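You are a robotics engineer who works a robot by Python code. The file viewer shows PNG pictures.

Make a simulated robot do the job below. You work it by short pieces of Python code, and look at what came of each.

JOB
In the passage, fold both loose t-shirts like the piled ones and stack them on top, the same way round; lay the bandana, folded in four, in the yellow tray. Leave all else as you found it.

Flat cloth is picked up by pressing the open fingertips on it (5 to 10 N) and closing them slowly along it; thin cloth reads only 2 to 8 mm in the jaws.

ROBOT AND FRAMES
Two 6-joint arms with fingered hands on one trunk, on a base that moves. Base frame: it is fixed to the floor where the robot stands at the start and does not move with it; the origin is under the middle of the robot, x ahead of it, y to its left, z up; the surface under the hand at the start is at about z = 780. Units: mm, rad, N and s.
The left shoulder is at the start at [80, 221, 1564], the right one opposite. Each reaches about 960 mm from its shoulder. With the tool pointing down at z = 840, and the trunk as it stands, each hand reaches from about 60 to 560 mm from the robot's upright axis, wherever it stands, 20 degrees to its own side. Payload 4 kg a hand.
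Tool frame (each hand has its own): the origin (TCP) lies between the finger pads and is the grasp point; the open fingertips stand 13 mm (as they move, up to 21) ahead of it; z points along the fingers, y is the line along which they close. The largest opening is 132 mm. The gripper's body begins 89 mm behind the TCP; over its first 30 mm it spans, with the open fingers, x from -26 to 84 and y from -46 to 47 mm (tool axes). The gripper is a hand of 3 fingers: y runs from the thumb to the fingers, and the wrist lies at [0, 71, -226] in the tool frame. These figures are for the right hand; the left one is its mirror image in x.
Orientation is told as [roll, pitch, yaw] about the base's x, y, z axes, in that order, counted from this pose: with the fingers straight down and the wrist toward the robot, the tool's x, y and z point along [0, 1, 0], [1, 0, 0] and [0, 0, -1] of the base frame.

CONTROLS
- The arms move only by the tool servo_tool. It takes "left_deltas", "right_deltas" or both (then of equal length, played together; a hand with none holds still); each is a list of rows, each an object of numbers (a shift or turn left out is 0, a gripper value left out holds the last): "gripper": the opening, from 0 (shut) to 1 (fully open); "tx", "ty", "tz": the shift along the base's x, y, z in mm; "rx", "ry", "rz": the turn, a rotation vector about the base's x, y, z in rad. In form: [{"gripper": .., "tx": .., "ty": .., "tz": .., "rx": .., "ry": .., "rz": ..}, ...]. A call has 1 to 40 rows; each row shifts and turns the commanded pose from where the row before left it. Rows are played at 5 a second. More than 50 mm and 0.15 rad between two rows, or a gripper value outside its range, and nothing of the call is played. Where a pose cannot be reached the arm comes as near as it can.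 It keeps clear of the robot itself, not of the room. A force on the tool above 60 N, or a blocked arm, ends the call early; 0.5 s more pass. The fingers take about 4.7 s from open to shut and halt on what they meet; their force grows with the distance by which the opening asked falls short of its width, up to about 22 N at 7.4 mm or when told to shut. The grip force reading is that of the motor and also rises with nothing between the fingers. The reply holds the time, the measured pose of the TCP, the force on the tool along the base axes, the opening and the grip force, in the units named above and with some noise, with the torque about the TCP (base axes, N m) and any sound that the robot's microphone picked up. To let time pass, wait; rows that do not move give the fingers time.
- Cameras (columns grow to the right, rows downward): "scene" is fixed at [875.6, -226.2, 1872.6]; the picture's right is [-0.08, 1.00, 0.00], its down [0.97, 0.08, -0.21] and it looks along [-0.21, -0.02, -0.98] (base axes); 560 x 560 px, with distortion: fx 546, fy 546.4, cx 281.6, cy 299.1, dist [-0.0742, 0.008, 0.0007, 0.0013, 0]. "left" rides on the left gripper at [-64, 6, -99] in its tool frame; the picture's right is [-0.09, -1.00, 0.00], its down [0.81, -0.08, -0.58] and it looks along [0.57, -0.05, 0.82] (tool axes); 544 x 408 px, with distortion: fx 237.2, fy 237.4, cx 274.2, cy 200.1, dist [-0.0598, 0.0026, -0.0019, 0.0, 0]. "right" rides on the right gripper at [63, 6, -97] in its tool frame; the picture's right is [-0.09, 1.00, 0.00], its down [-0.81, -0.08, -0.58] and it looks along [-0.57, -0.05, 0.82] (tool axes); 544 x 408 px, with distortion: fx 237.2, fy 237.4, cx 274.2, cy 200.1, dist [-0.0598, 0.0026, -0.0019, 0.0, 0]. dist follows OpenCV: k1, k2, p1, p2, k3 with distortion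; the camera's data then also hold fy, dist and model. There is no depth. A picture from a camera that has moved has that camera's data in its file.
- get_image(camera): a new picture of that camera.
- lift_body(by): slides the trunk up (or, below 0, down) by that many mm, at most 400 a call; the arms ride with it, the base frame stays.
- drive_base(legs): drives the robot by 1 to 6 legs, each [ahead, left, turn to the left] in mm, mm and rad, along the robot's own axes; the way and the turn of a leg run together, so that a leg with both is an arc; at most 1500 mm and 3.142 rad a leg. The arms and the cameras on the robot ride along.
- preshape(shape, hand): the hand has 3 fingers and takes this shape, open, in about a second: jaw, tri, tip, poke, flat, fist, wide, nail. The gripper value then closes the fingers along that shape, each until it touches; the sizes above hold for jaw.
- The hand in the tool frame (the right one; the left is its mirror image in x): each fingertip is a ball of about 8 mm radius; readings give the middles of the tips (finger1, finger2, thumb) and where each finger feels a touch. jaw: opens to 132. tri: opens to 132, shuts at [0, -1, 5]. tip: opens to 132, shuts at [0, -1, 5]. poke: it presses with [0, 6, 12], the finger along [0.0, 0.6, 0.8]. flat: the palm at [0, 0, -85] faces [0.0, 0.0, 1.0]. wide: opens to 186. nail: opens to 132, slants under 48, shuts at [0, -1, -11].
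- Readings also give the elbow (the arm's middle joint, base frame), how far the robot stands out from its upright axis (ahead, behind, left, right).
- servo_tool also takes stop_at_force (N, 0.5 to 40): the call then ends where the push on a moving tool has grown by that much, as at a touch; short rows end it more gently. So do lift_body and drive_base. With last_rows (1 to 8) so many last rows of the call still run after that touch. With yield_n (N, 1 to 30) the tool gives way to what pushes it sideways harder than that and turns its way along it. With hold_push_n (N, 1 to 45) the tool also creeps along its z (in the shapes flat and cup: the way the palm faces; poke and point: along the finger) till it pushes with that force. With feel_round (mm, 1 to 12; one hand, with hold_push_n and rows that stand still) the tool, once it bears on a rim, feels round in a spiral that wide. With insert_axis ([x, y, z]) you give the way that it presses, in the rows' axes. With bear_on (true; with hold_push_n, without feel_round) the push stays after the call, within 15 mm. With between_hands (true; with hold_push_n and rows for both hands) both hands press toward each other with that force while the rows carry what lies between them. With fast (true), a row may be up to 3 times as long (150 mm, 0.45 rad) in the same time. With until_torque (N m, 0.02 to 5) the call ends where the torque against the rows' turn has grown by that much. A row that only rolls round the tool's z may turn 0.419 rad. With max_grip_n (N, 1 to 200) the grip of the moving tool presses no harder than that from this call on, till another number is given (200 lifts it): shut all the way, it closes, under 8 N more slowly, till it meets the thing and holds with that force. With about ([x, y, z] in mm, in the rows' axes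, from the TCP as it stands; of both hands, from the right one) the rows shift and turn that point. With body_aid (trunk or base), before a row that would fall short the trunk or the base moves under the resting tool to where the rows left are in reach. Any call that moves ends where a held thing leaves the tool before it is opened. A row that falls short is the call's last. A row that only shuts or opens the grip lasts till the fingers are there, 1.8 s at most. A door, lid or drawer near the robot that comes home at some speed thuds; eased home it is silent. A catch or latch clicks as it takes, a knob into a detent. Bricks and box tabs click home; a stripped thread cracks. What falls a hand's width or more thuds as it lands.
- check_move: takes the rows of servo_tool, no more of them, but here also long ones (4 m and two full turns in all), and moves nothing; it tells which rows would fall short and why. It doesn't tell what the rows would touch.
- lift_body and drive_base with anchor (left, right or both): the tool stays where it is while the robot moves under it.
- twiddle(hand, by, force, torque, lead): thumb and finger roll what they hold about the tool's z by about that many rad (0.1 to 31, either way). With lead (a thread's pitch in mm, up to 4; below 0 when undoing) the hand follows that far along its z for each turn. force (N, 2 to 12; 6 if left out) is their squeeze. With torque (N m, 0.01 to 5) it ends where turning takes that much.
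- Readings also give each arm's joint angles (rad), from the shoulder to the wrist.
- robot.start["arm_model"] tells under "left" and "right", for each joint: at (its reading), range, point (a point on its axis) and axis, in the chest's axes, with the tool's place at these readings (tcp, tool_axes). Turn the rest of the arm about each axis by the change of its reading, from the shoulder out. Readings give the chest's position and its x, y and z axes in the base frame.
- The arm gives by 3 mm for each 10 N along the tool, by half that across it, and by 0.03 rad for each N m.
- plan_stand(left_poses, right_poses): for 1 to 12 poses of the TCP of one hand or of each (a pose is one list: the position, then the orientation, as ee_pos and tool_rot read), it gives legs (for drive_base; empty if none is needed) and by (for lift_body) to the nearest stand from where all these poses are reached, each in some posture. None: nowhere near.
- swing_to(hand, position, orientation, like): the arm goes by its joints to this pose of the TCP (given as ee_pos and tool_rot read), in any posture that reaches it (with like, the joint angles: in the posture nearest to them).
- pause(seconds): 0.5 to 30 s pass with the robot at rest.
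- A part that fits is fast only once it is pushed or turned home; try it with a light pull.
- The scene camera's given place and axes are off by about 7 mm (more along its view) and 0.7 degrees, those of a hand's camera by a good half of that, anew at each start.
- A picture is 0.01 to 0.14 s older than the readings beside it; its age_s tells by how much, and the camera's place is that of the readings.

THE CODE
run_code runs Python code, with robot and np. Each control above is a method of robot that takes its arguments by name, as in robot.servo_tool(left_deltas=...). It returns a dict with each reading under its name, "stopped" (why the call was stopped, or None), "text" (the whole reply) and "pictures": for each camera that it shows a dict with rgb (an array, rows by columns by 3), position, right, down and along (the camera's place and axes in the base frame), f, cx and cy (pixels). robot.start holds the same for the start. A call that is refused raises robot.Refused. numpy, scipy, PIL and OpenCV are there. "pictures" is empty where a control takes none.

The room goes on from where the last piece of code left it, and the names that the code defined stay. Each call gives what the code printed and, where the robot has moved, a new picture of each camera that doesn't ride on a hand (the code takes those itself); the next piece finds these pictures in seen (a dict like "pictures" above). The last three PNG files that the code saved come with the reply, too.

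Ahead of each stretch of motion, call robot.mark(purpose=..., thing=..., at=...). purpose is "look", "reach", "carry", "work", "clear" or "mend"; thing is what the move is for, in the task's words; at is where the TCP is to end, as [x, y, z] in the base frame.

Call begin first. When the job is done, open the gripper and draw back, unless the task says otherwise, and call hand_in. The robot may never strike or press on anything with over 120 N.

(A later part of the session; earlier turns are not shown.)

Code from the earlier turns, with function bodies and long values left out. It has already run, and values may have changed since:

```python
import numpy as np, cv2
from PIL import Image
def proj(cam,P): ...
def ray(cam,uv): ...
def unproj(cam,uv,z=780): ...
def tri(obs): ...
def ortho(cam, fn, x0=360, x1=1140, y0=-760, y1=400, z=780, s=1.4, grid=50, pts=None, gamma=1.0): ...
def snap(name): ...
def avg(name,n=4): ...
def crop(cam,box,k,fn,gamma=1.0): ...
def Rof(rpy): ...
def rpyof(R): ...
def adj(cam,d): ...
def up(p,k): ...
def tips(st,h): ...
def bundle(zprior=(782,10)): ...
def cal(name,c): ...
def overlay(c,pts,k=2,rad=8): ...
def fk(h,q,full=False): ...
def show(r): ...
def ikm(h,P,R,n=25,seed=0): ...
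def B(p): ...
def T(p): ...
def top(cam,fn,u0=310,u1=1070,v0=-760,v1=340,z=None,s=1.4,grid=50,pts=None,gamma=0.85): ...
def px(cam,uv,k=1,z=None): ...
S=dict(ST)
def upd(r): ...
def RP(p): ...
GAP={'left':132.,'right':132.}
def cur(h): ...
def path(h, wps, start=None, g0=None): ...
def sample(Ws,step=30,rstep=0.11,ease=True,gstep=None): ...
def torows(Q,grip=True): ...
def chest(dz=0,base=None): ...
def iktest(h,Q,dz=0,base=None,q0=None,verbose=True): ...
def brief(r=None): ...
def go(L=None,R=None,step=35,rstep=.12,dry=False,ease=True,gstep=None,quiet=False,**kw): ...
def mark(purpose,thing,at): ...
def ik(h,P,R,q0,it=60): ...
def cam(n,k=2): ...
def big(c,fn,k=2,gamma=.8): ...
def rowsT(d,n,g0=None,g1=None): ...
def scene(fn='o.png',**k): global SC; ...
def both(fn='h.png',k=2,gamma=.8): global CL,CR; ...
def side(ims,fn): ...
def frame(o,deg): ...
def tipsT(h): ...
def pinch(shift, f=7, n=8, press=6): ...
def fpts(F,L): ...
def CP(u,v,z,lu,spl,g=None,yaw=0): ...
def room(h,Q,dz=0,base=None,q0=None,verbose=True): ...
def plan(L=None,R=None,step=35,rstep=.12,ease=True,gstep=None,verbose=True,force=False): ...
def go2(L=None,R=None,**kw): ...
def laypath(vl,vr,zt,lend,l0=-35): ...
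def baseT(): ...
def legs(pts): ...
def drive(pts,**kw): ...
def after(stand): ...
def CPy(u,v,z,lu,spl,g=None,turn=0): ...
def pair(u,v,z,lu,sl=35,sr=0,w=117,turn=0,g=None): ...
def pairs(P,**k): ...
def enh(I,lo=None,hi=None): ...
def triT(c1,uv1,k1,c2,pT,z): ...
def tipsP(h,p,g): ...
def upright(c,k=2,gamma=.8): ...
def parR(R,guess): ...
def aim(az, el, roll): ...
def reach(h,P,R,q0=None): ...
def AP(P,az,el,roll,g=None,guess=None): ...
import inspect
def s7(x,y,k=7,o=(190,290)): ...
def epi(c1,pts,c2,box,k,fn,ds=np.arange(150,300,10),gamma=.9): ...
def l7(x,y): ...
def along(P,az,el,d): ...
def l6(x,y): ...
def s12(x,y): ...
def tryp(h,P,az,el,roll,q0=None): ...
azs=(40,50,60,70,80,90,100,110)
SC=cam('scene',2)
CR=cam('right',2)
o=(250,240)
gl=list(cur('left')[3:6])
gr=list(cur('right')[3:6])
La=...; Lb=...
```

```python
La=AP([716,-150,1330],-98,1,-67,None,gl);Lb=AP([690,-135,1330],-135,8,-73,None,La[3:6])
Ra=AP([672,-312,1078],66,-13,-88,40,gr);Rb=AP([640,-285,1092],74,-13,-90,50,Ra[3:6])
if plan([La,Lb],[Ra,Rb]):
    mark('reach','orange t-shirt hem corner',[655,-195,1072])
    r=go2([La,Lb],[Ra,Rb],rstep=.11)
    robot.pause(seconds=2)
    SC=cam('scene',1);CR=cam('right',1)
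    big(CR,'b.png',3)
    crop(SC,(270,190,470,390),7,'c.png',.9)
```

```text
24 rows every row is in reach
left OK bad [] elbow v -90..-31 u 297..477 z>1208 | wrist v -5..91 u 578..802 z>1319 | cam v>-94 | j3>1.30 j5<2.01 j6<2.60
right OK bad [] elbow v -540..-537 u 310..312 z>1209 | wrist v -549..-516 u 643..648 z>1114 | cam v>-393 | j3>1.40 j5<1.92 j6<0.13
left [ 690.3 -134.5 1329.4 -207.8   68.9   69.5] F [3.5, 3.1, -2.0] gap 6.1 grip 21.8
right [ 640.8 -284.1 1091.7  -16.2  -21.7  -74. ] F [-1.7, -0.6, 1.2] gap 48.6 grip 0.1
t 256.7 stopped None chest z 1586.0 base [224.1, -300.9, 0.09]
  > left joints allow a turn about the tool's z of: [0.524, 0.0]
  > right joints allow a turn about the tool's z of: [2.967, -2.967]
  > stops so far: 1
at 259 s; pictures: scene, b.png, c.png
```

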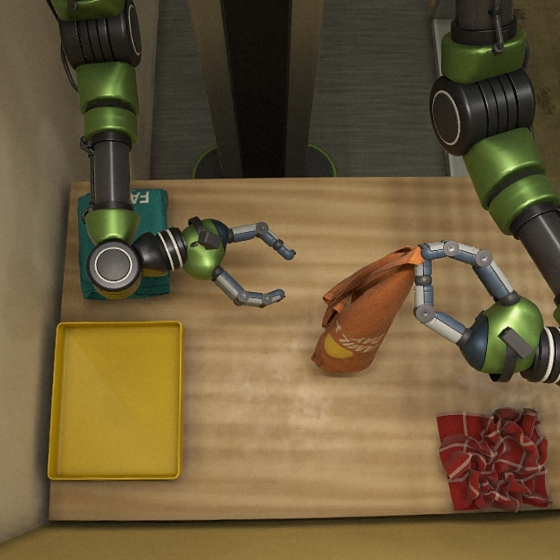

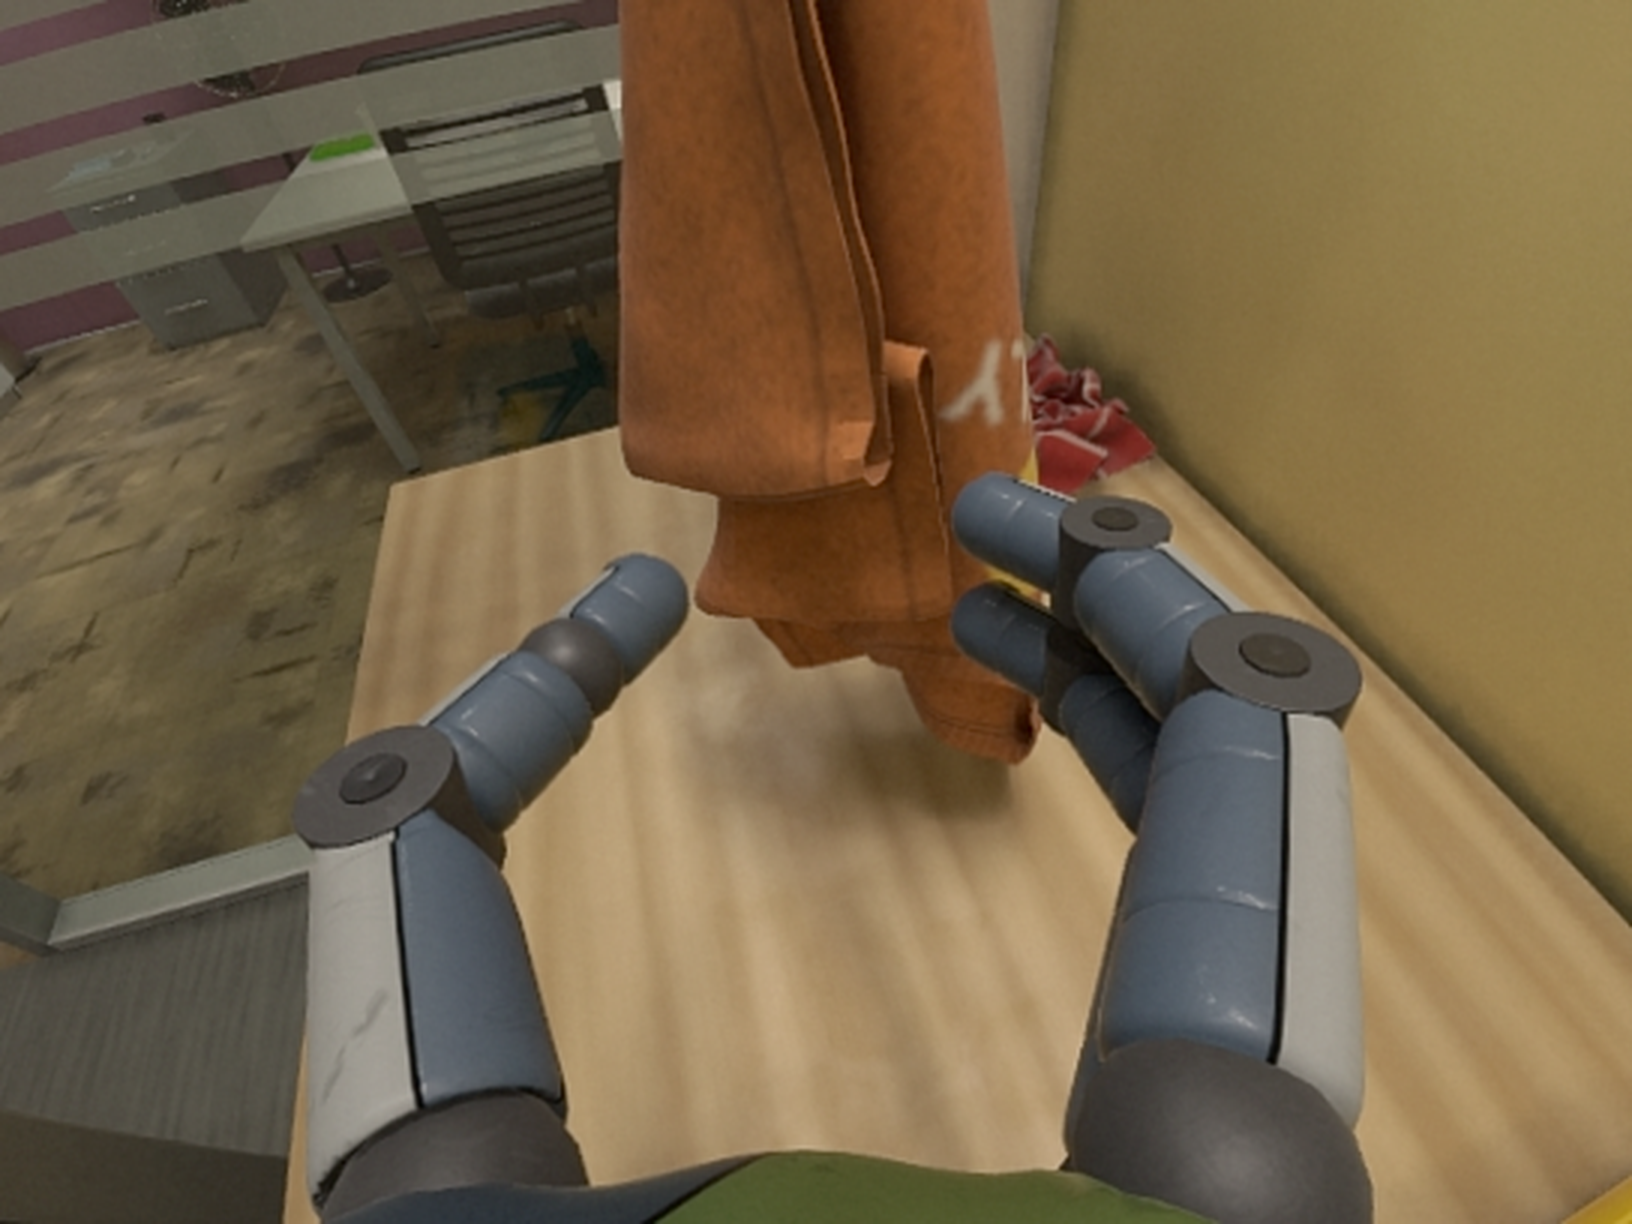

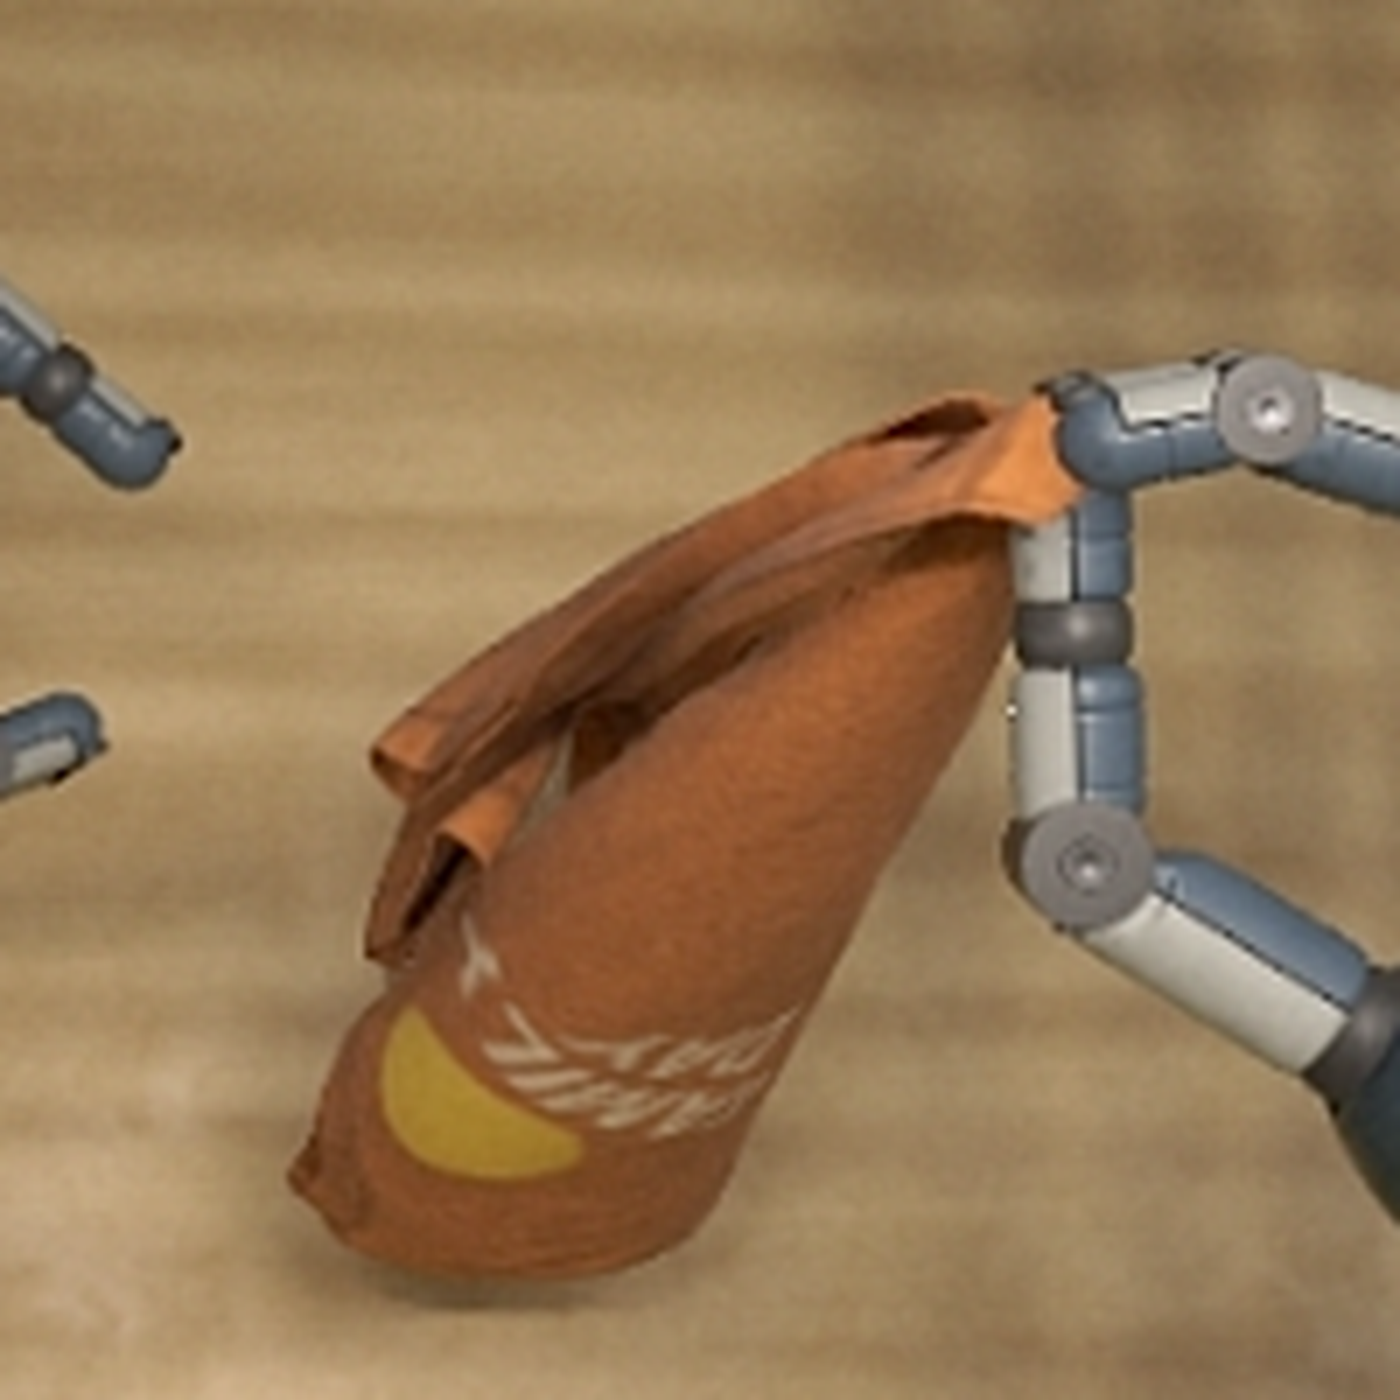

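```python
SC=cam('scene',3);CR=cam('right',3)
crop(CR,(200,60,340,230),9,'b.png',.8)
pts=[up(p,3) for p in[(875,484),(892,462),(868,455),(878,400),(885,330),(925,350),(790,497),(628,470)]]
epi(CR,pts,SC,(310,265,380,340),16,'c.png',ds=np.arange(170,300,10))
for p in pts: print([T(np.array(CR['position'])+d*ray(CR,p)).round().tolist() for d in (190,200,210,220,230)])
```

```text
[[672.0, -226.0, 1067.0], [674.0, -219.0, 1061.0], [677.0, -211.0, 1054.0], [679.0, -204.0, 1048.0], [681.0, -197.0, 1042.0]]
[[677.0, -225.0, 1071.0], [680.0, -217.0, 1065.0], [683.0, -210.0, 1059.0], [685.0, -202.0, 1053.0], [688.0, -195.0, 1047.0]]
[[672.0, -221.0, 1073.0], [674.0, -214.0, 1067.0], [677.0, -206.0, 1061.0], [679.0, -198.0, 1055.0], [682.0, -191.0, 1049.0]]
[[677.0, -215.0, 1084.0], [680.0, -207.0, 1079.0], [683.0, -199.0, 1074.0], [685.0, -191.0, 1068.0], [688.0, -183.0, 1063.0]]
[[682.0, -208.0, 1099.0], [685.0, -200.0, 1095.0], [688.0, -191.0, 1090.0], [691.0, -183.0, 1085.0], [694.0, -174.0, 1081.0]]
[[690.0, -214.0, 1095.0], [694.0, -206.0, 1090.0], [697.0, -198.0, 1085.0], [701.0, -190.0, 1080.0], [704.0, -182.0, 1075.0]]
[[649.0, -221.0, 1066.0], [651.0, -214.0, 1060.0], [652.0, -206.0, 1054.0], [653.0, -198.0, 1047.0], [655.0, -191.0, 1041.0]]
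[[611.0, -210.0, 1079.0], [610.0, -202.0, 1073.0], [610.0, -194.0, 1068.0], [609.0, -185.0, 1062.0], [608.0, -177.0, 1057.0]]
at 259 s; pictures: b.png, c.png
```

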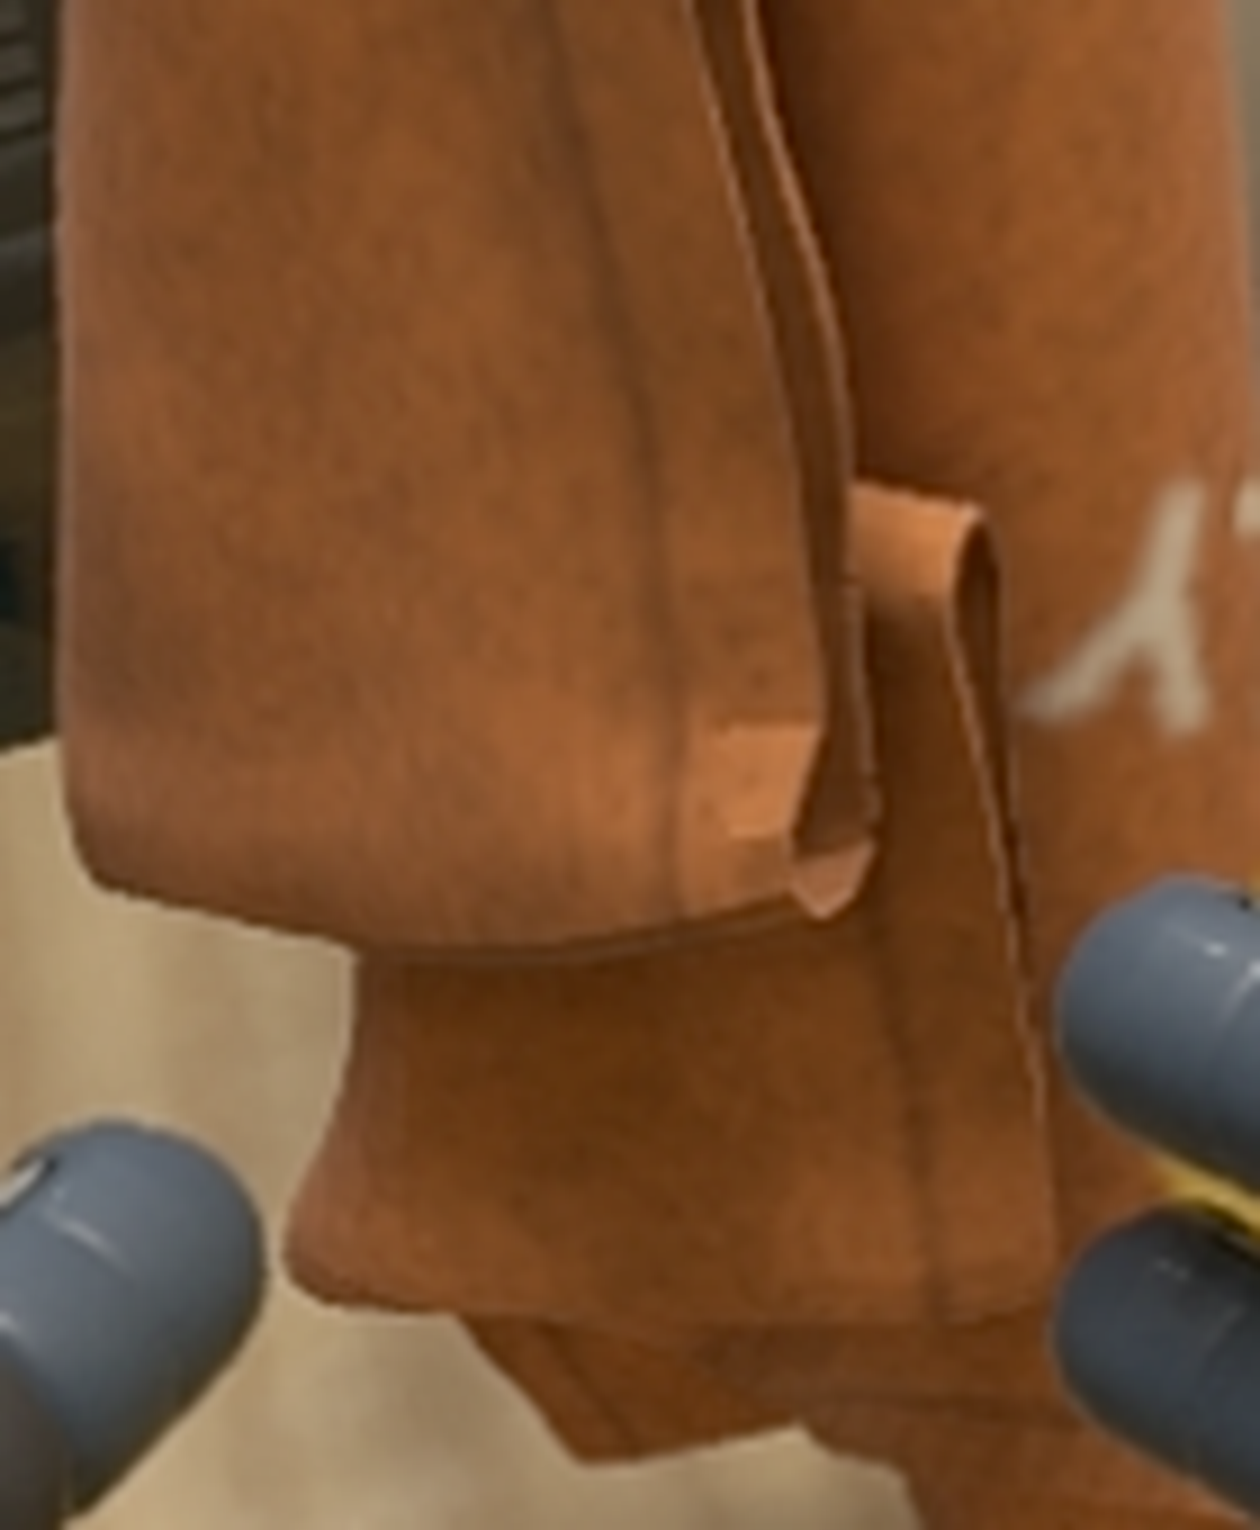

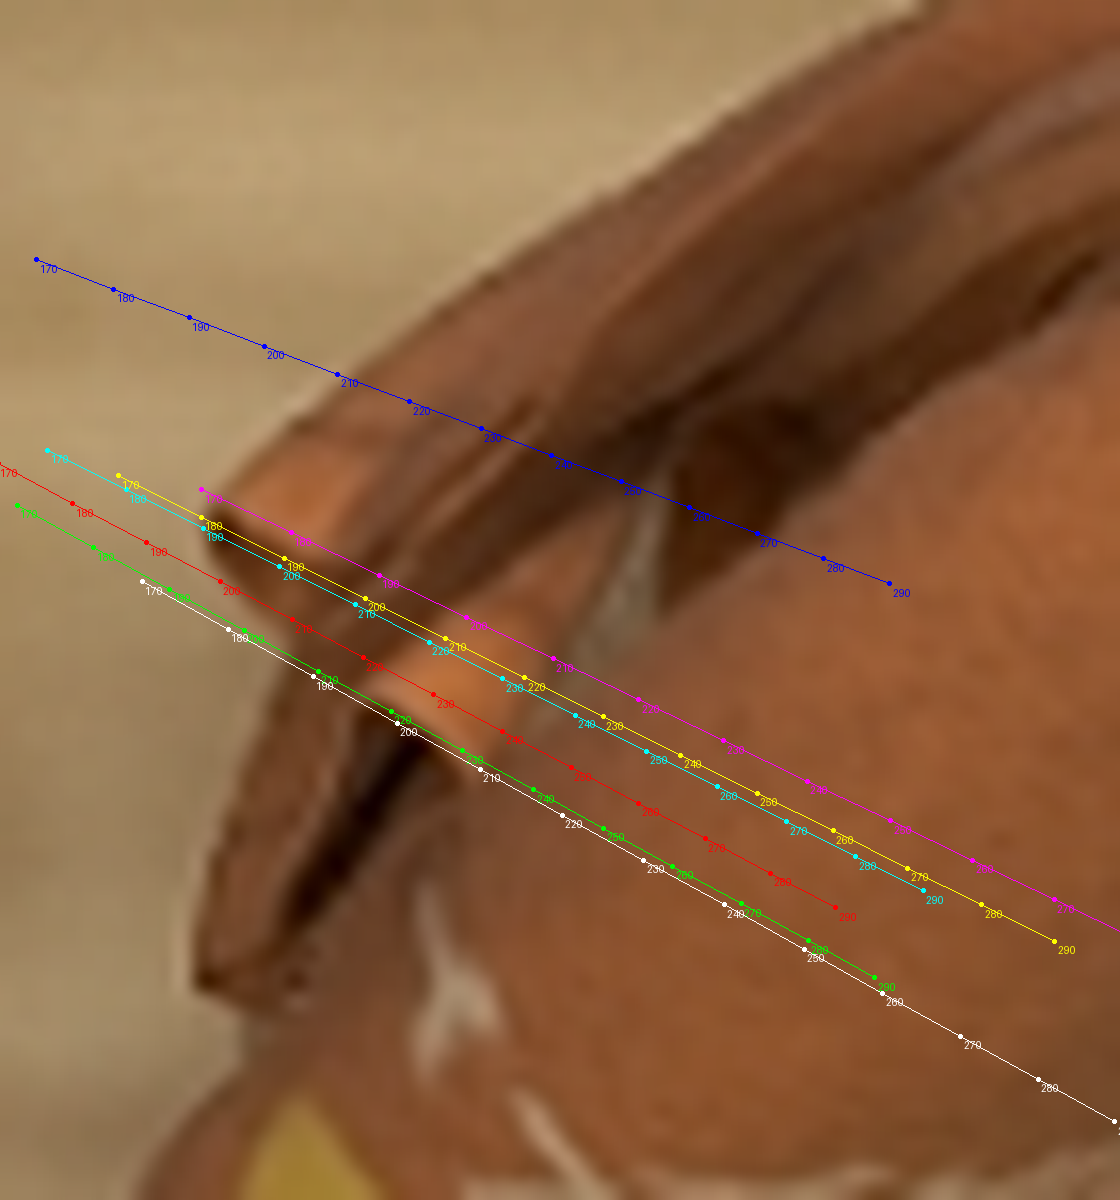

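```python
gr=list(cur('right')[3:6])
az,el=82,-8
W=[AP([661,-245,1081],78,-10,-90,38,gr)]
W+=[AP([666,-222,1076],az,el,-90,34,W[0][3:6]),AP([666,-203,1074],az,el,-90,34,W[0][3:6]),AP([654,-194,1074],az,el,-90,34,W[0][3:6])]
if plan(None,W,step=14):
    mark('reach','orange t-shirt hem corner',[667,-196,1074])
    r=go2(None,W,step=14)
    SC=cam('scene',2);CR=cam('right',2)
    crop(CR,(190,60,360,260),7,'b.png',.8)
    crop(SC,(290,250,390,345),12,'c.png',.9)
```

```text
10 rows every row is in reach
right OK bad [] elbow v -537..-510 u 310..392 z>1209 | wrist v -515..-425 u 647..705 z>1105 | cam v>-362 | j3>1.10 j5<1.91 j6<0.20
left [ 690.6 -134.8 1329.6 -207.7   68.8   69.4] F [3.6, 2.8, -2.1] gap 6.1 grip 22.3
right [ 654.  -194.5 1073.9   -7.8  -11.   -81.3] F [-1.4, -1.2, 1.2] gap 34.3 grip 0.0
t 261.4 stopped None chest z 1586.0 base [224.1, -300.9, 0.09]
  > right joints allow a turn about the tool's z of: [2.967, -2.793]
  > stops so far: 1
at 263 s; pictures: scene, b.png, c.png
```

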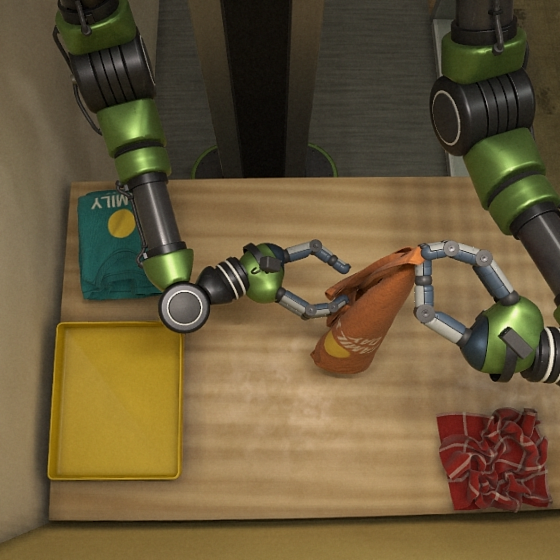

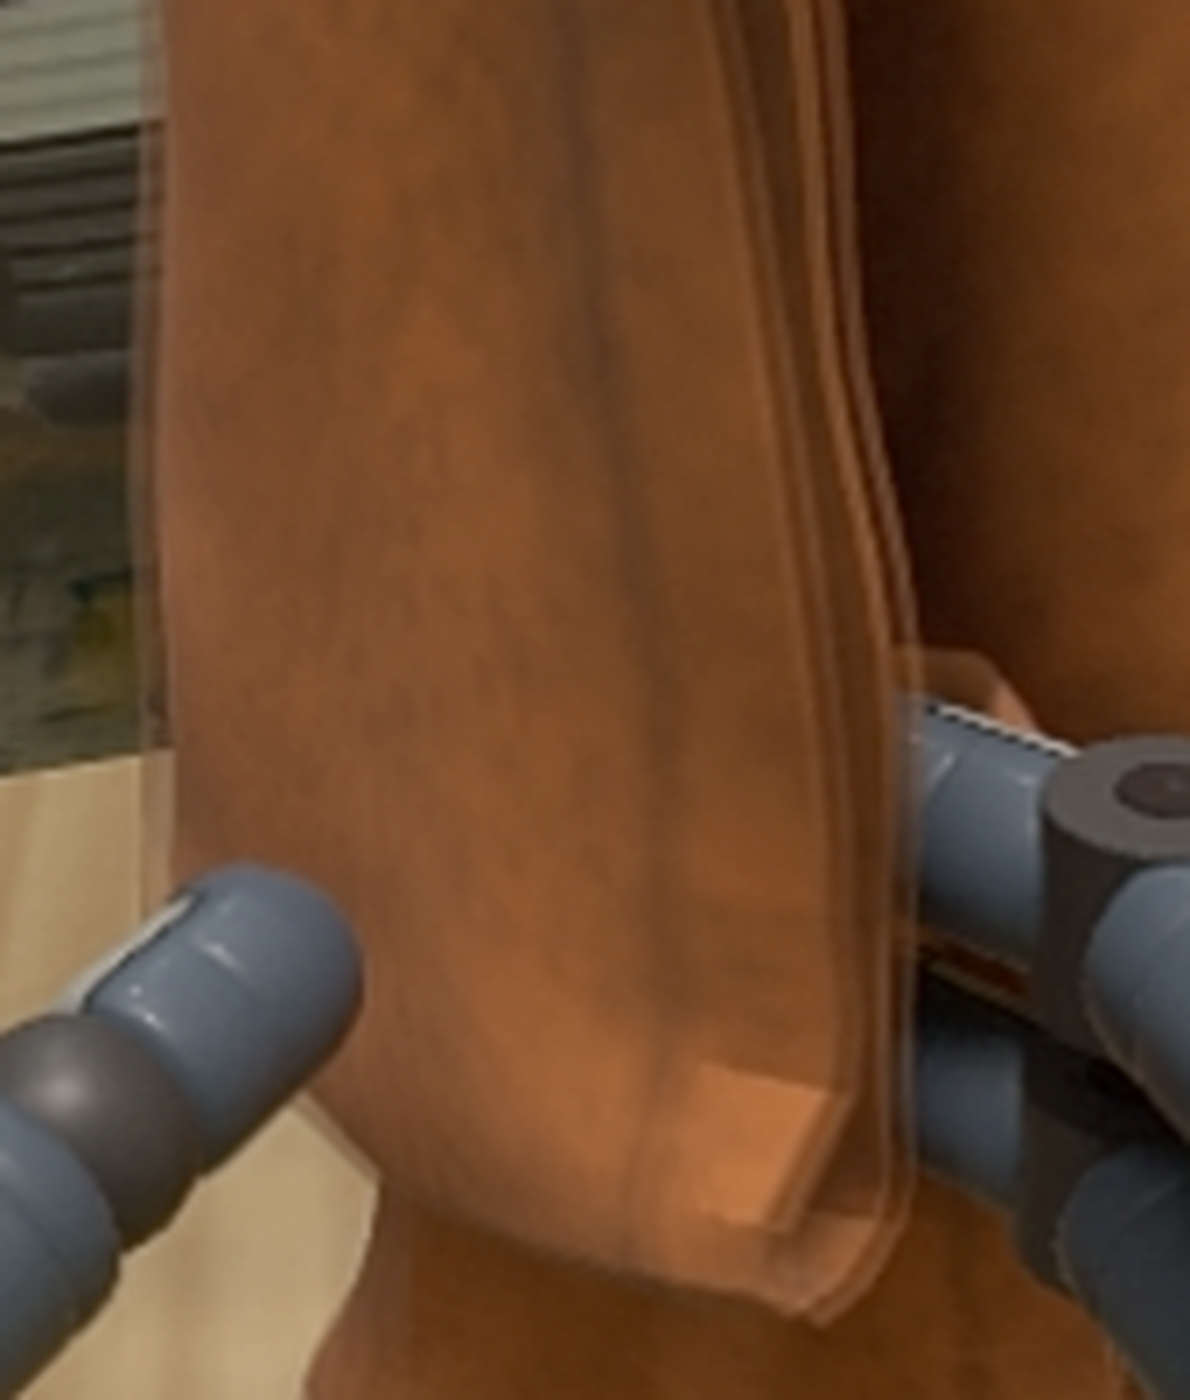

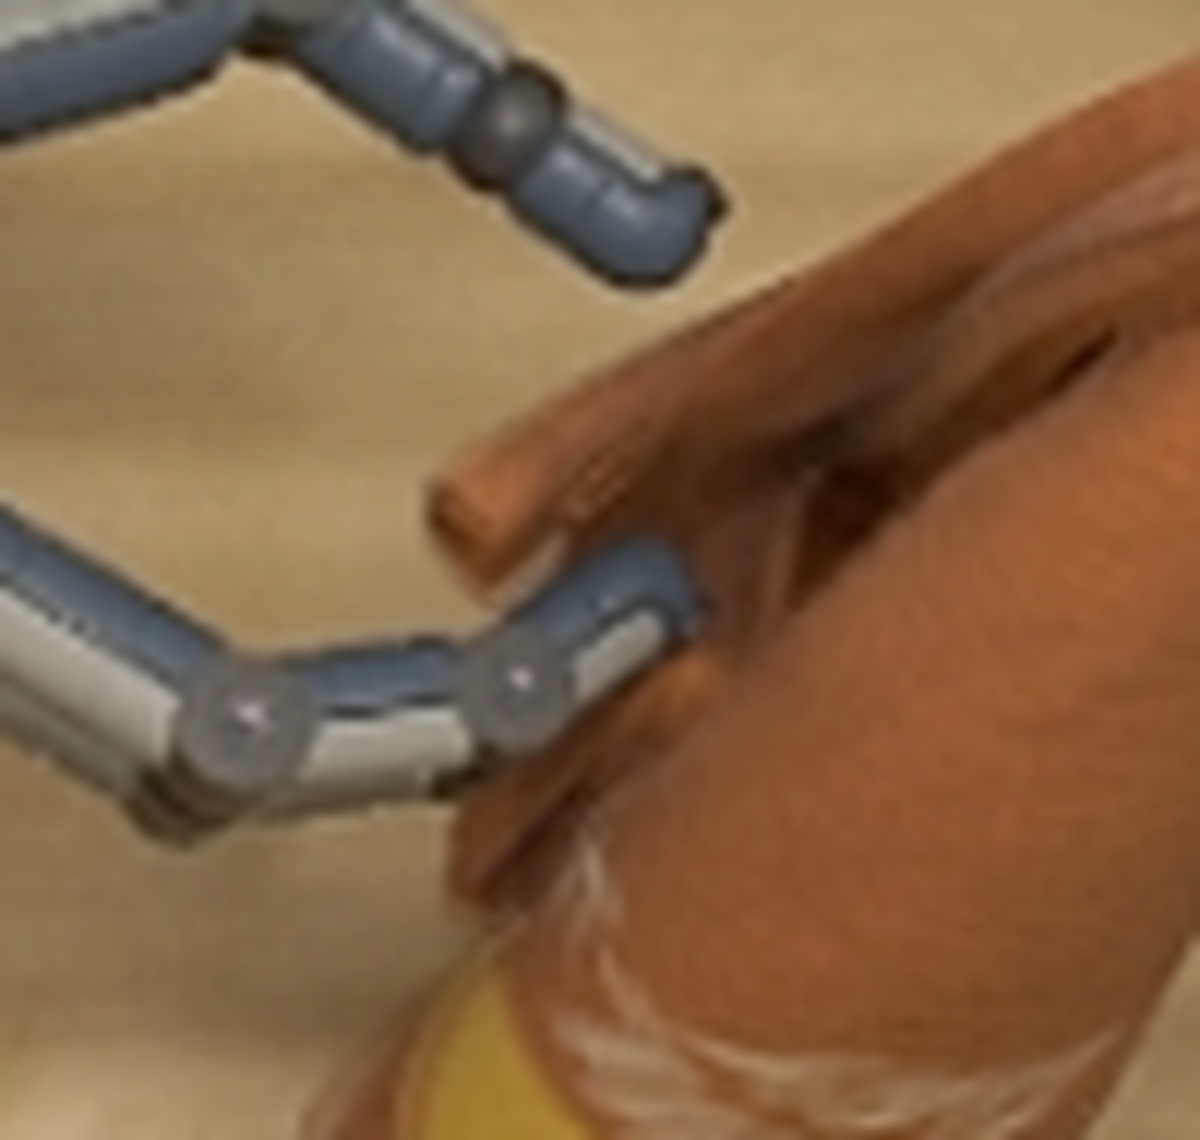

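```python
r=upd(robot.servo_tool(right_deltas=rowsT([10,-2,0],6,34,0)+[{}]*2));GAP['right']=0;brief(r)
SC=cam('scene',2);CR=cam('right',2)
crop(CR,(190,60,360,260),6,'b.png',.8)
crop(SC,(290,250,390,345),10,'c.png',.9)
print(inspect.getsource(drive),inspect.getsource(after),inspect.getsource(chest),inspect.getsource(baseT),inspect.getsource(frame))
```

```text
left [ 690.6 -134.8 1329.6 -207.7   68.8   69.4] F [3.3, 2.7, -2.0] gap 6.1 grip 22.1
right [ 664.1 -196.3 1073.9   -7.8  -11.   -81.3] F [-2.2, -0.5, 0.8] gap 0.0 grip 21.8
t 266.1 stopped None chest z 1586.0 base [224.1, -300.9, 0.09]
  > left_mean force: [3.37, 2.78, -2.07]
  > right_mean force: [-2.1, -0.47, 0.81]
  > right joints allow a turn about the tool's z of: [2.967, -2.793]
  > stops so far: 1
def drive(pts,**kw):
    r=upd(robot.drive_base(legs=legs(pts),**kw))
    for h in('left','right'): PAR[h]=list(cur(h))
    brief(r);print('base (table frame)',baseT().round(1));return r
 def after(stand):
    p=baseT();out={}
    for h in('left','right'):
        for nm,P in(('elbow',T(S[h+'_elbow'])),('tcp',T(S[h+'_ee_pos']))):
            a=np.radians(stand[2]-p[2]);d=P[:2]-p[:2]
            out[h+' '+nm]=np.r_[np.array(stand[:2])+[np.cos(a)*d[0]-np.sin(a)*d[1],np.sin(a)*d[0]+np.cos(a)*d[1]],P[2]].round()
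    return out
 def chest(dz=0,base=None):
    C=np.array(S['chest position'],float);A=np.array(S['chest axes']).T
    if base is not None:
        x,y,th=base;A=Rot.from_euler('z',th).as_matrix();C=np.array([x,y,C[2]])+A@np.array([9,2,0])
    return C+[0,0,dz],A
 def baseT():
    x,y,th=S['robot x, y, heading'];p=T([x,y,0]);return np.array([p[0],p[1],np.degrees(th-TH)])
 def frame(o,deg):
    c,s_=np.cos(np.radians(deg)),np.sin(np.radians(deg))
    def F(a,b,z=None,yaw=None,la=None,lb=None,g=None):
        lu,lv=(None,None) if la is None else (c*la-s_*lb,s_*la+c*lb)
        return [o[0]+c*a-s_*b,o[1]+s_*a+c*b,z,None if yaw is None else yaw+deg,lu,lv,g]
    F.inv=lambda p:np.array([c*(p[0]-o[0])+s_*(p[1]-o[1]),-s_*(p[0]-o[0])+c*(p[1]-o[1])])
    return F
at 267 s; pictures: scene, b.png, c.png
```

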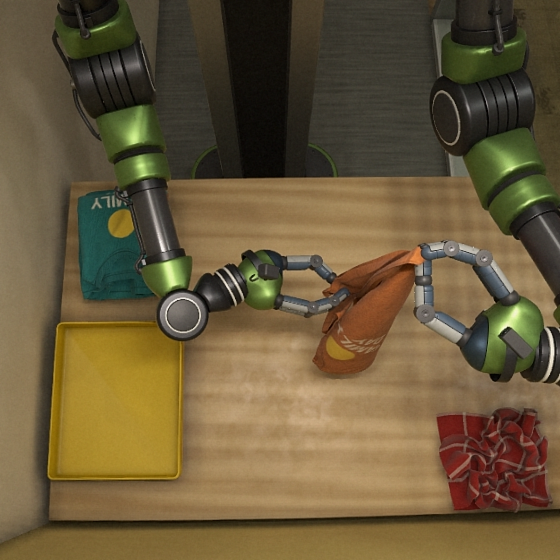

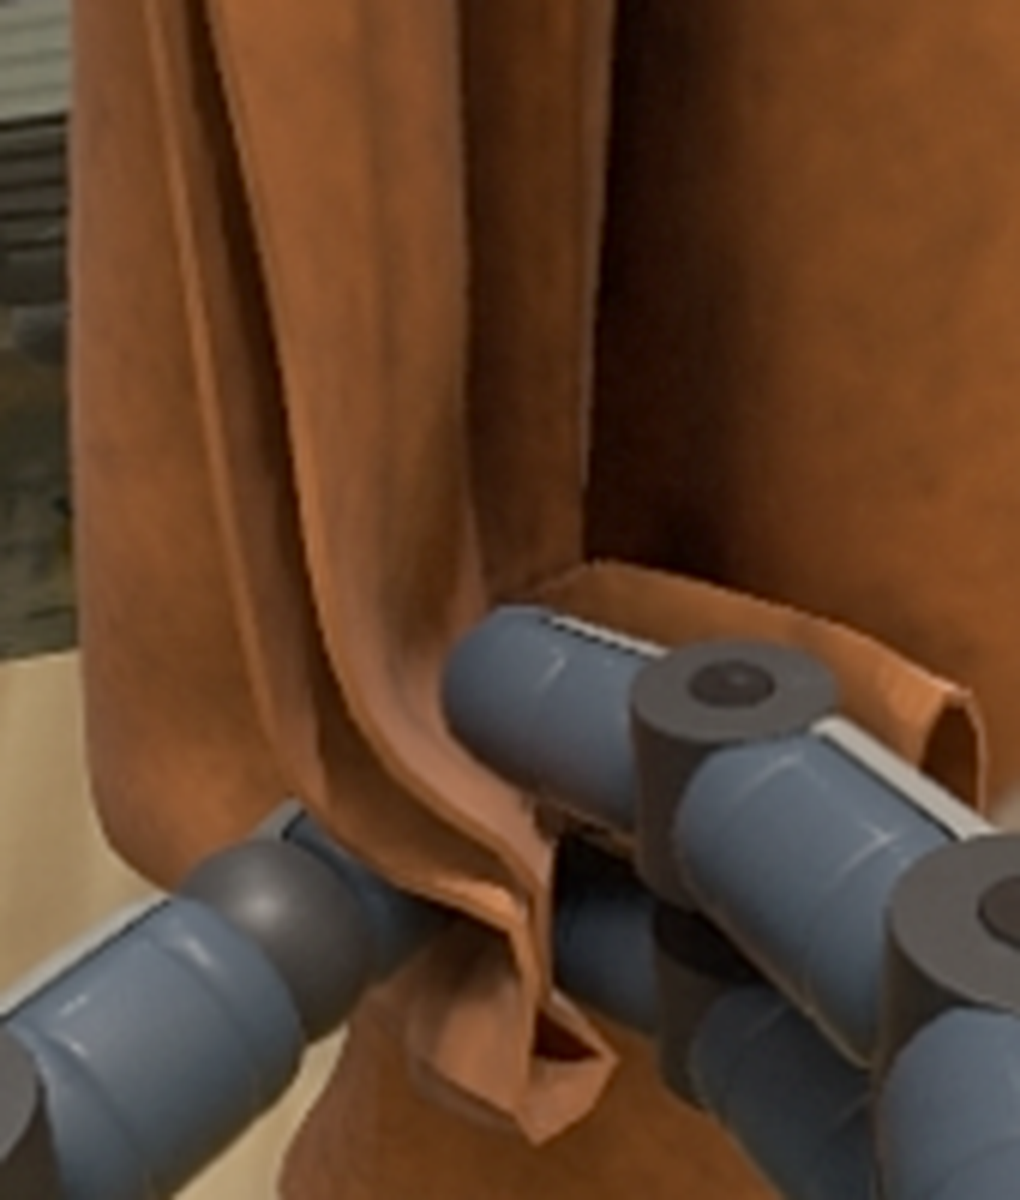

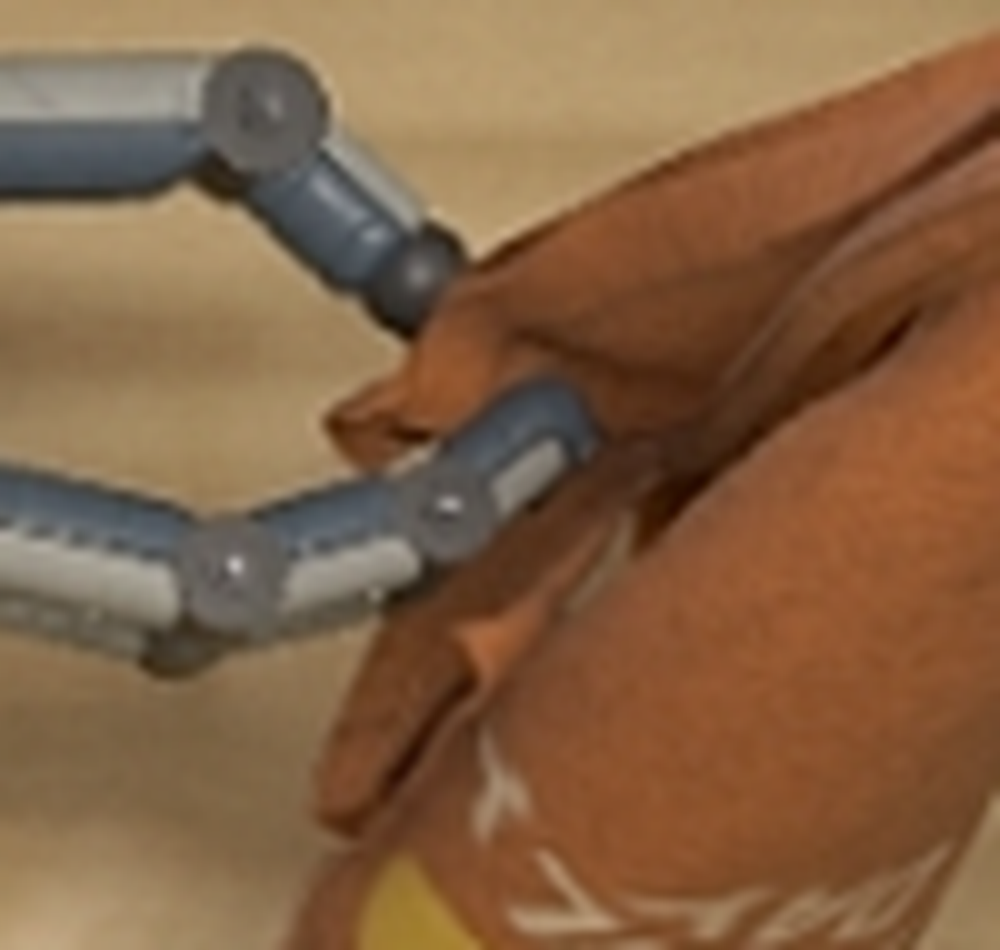

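```python
gl=list(cur('left')[3:6]);gr=list(cur('right')[3:6])
L1=AP([692,-140,1325],-100,0,-62,None,gl);L2=AP([702,-140,1315],-55,-6,-35,None,L1[3:6]);L3=AP([715,-135,1310],-14,-16,0,None,L2[3:6])
R1=AP([668,-275,1112],64,-10,-78,None,gr);R2=AP([694,-362,1195],40,-13,-45,None,R1[3:6]);R3=AP([715,-397,1310],14,-16,0,None,R2[3:6])
for x in(L1,L2,L3,R1,R2,R3): print(np.round(x[:6]))
if plan([L1,L2,L3],[R1,R2,R3]):
    mark('work','orange t-shirt',R3)
    r=go2([L1,L2,L3],[R1,R2,R3],step=30)
    both('h.png')
    SC=cam('scene',1);crop(SC,(120,180,480,420),4,'c.png',.9)
```

```text
[ 692. -140. 1325. -162.   16.   89.]
[ 702. -140. 1315.  -90.  -48.   69.]
[ 715. -135. 1310.  -14.  -72.   18.]
[ 668. -275. 1112.  -14.  -35.  -72.]
[ 694. -362. 1195.   -5.  -59.  -49.]
[ 715. -397. 1310.   14.  -72.  -18.]
41 rows every row is in reach
left OK bad [] elbow v -99..-30 u 266..477 z>1207 | wrist v -87..96 u 523..802 z>1320 | cam v>-190 | j3>1.31 j5<2.01 j6<2.59
right OK bad [] elbow v -544..-508 u 231..393 z>1207 | wrist v -538..-427 u 523..704 z>1105 | cam v>-377 | j3>1.09 j5<1.85 j6<0.20
left [ 714.7 -134.9 1310.3  -14.1  -71.9   17.7] F [4.7, -2.9, 1.4] gap 5.4 grip 22.0
right [ 714.7 -397.5 1310.5   13.9  -71.7  -18. ] F [-2.9, 2.3, 1.2] gap 0.0 grip 22.0
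t 276.2 stopped None chest z 1586.0 base [224.1, -300.9, 0.09]
  > left joints allow a turn about the tool's z of: [2.618, -3.316]
  > right joints allow a turn about the tool's z of: [2.793, -3.142]
  > stops so far: 1
at 277 s; pictures: scene, h.png, c.png
```

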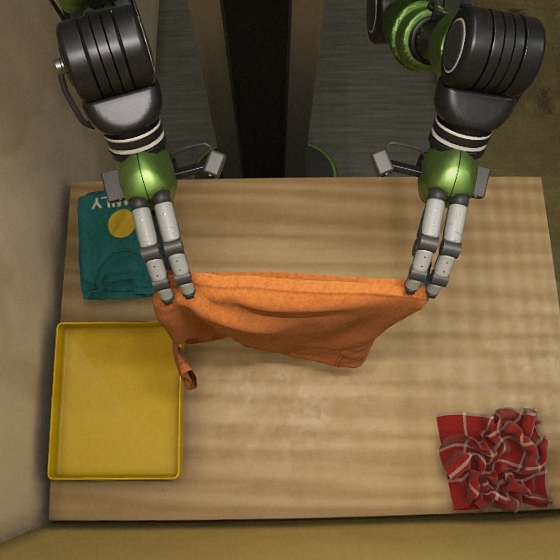

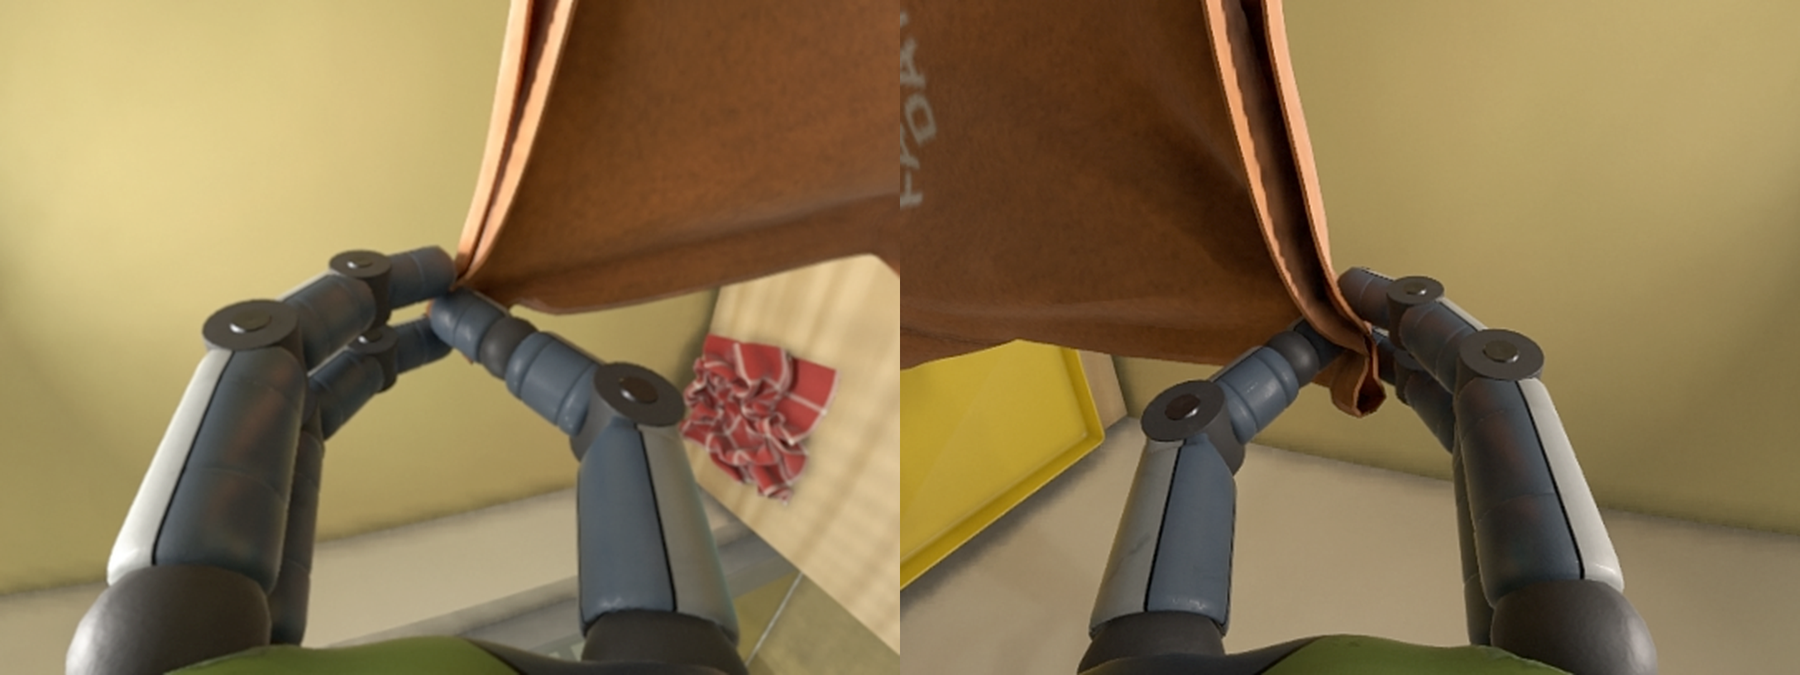

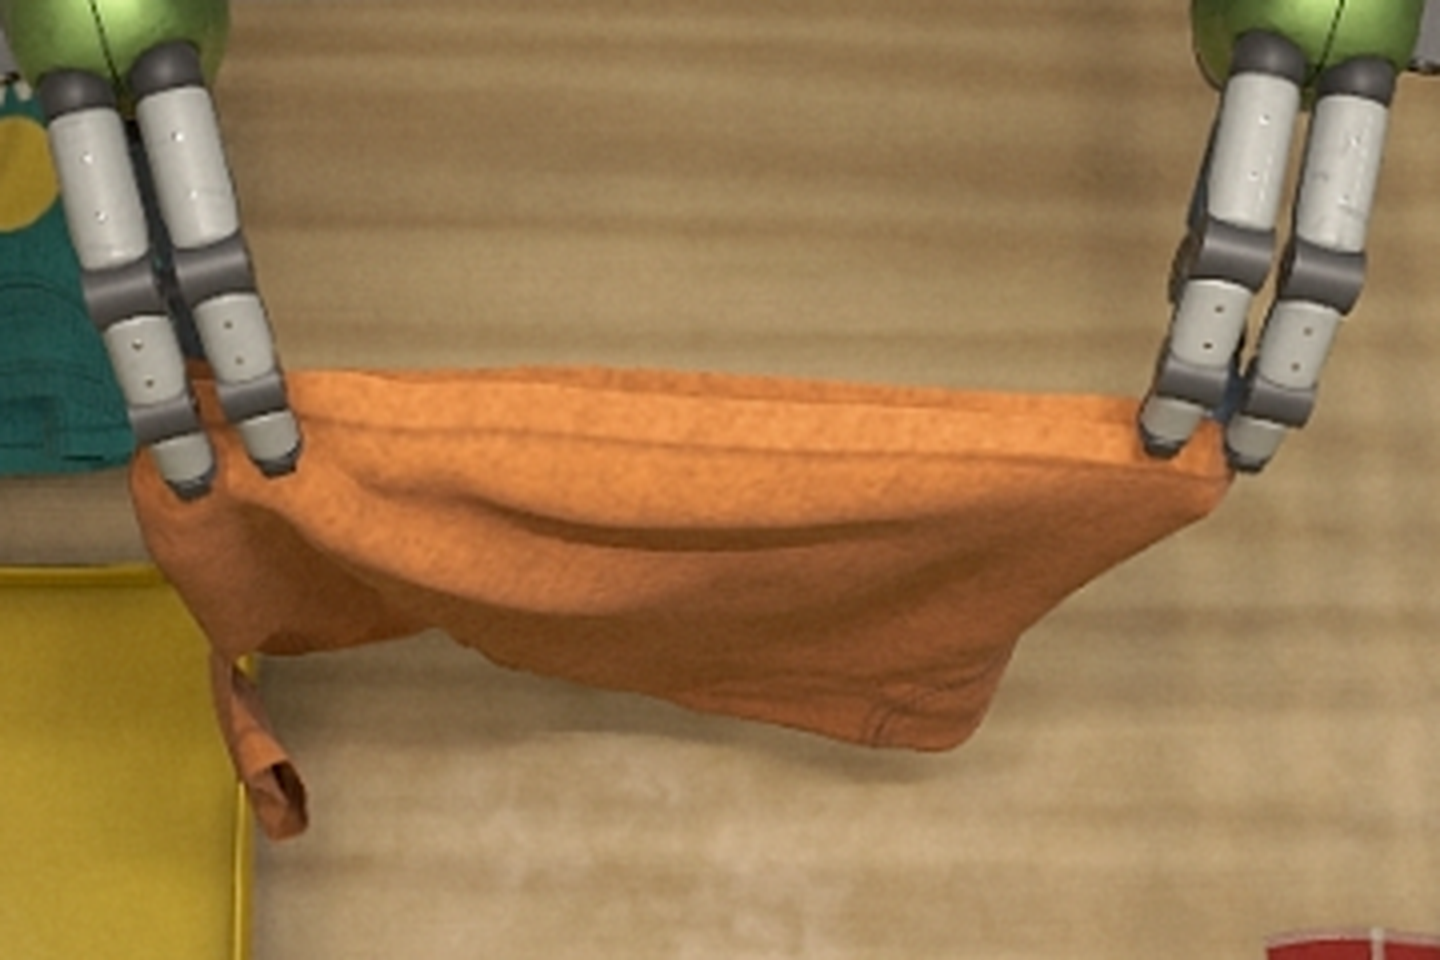

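```python
CL=cam('left',2);CR=cam('right',2);SC=cam('scene',2)
a=big(CL,None,2,.6).rotate(-90,expand=True);b=big(CR,None,2,.6).rotate(90,expand=True)
I=Image.new('RGB',(a.width*2,a.height));I.paste(a,(0,0));I.paste(b,(a.width,0));I.save('h.png')
crop(SC,(130,250,450,410),5,'c.png',.8);brief()
```

```text
left [ 714.7 -134.9 1310.3  -14.1  -71.9   17.7] F [4.7, -2.9, 1.4] gap 5.4 grip 22.0
right [ 714.7 -397.5 1310.5   13.9  -71.7  -18. ] F [-2.9, 2.3, 1.2] gap 0.0 grip 22.0
t 276.2 stopped None chest z 1586.0 base [224.1, -300.9, 0.09]
at 277 s; pictures: h.png, c.png
```

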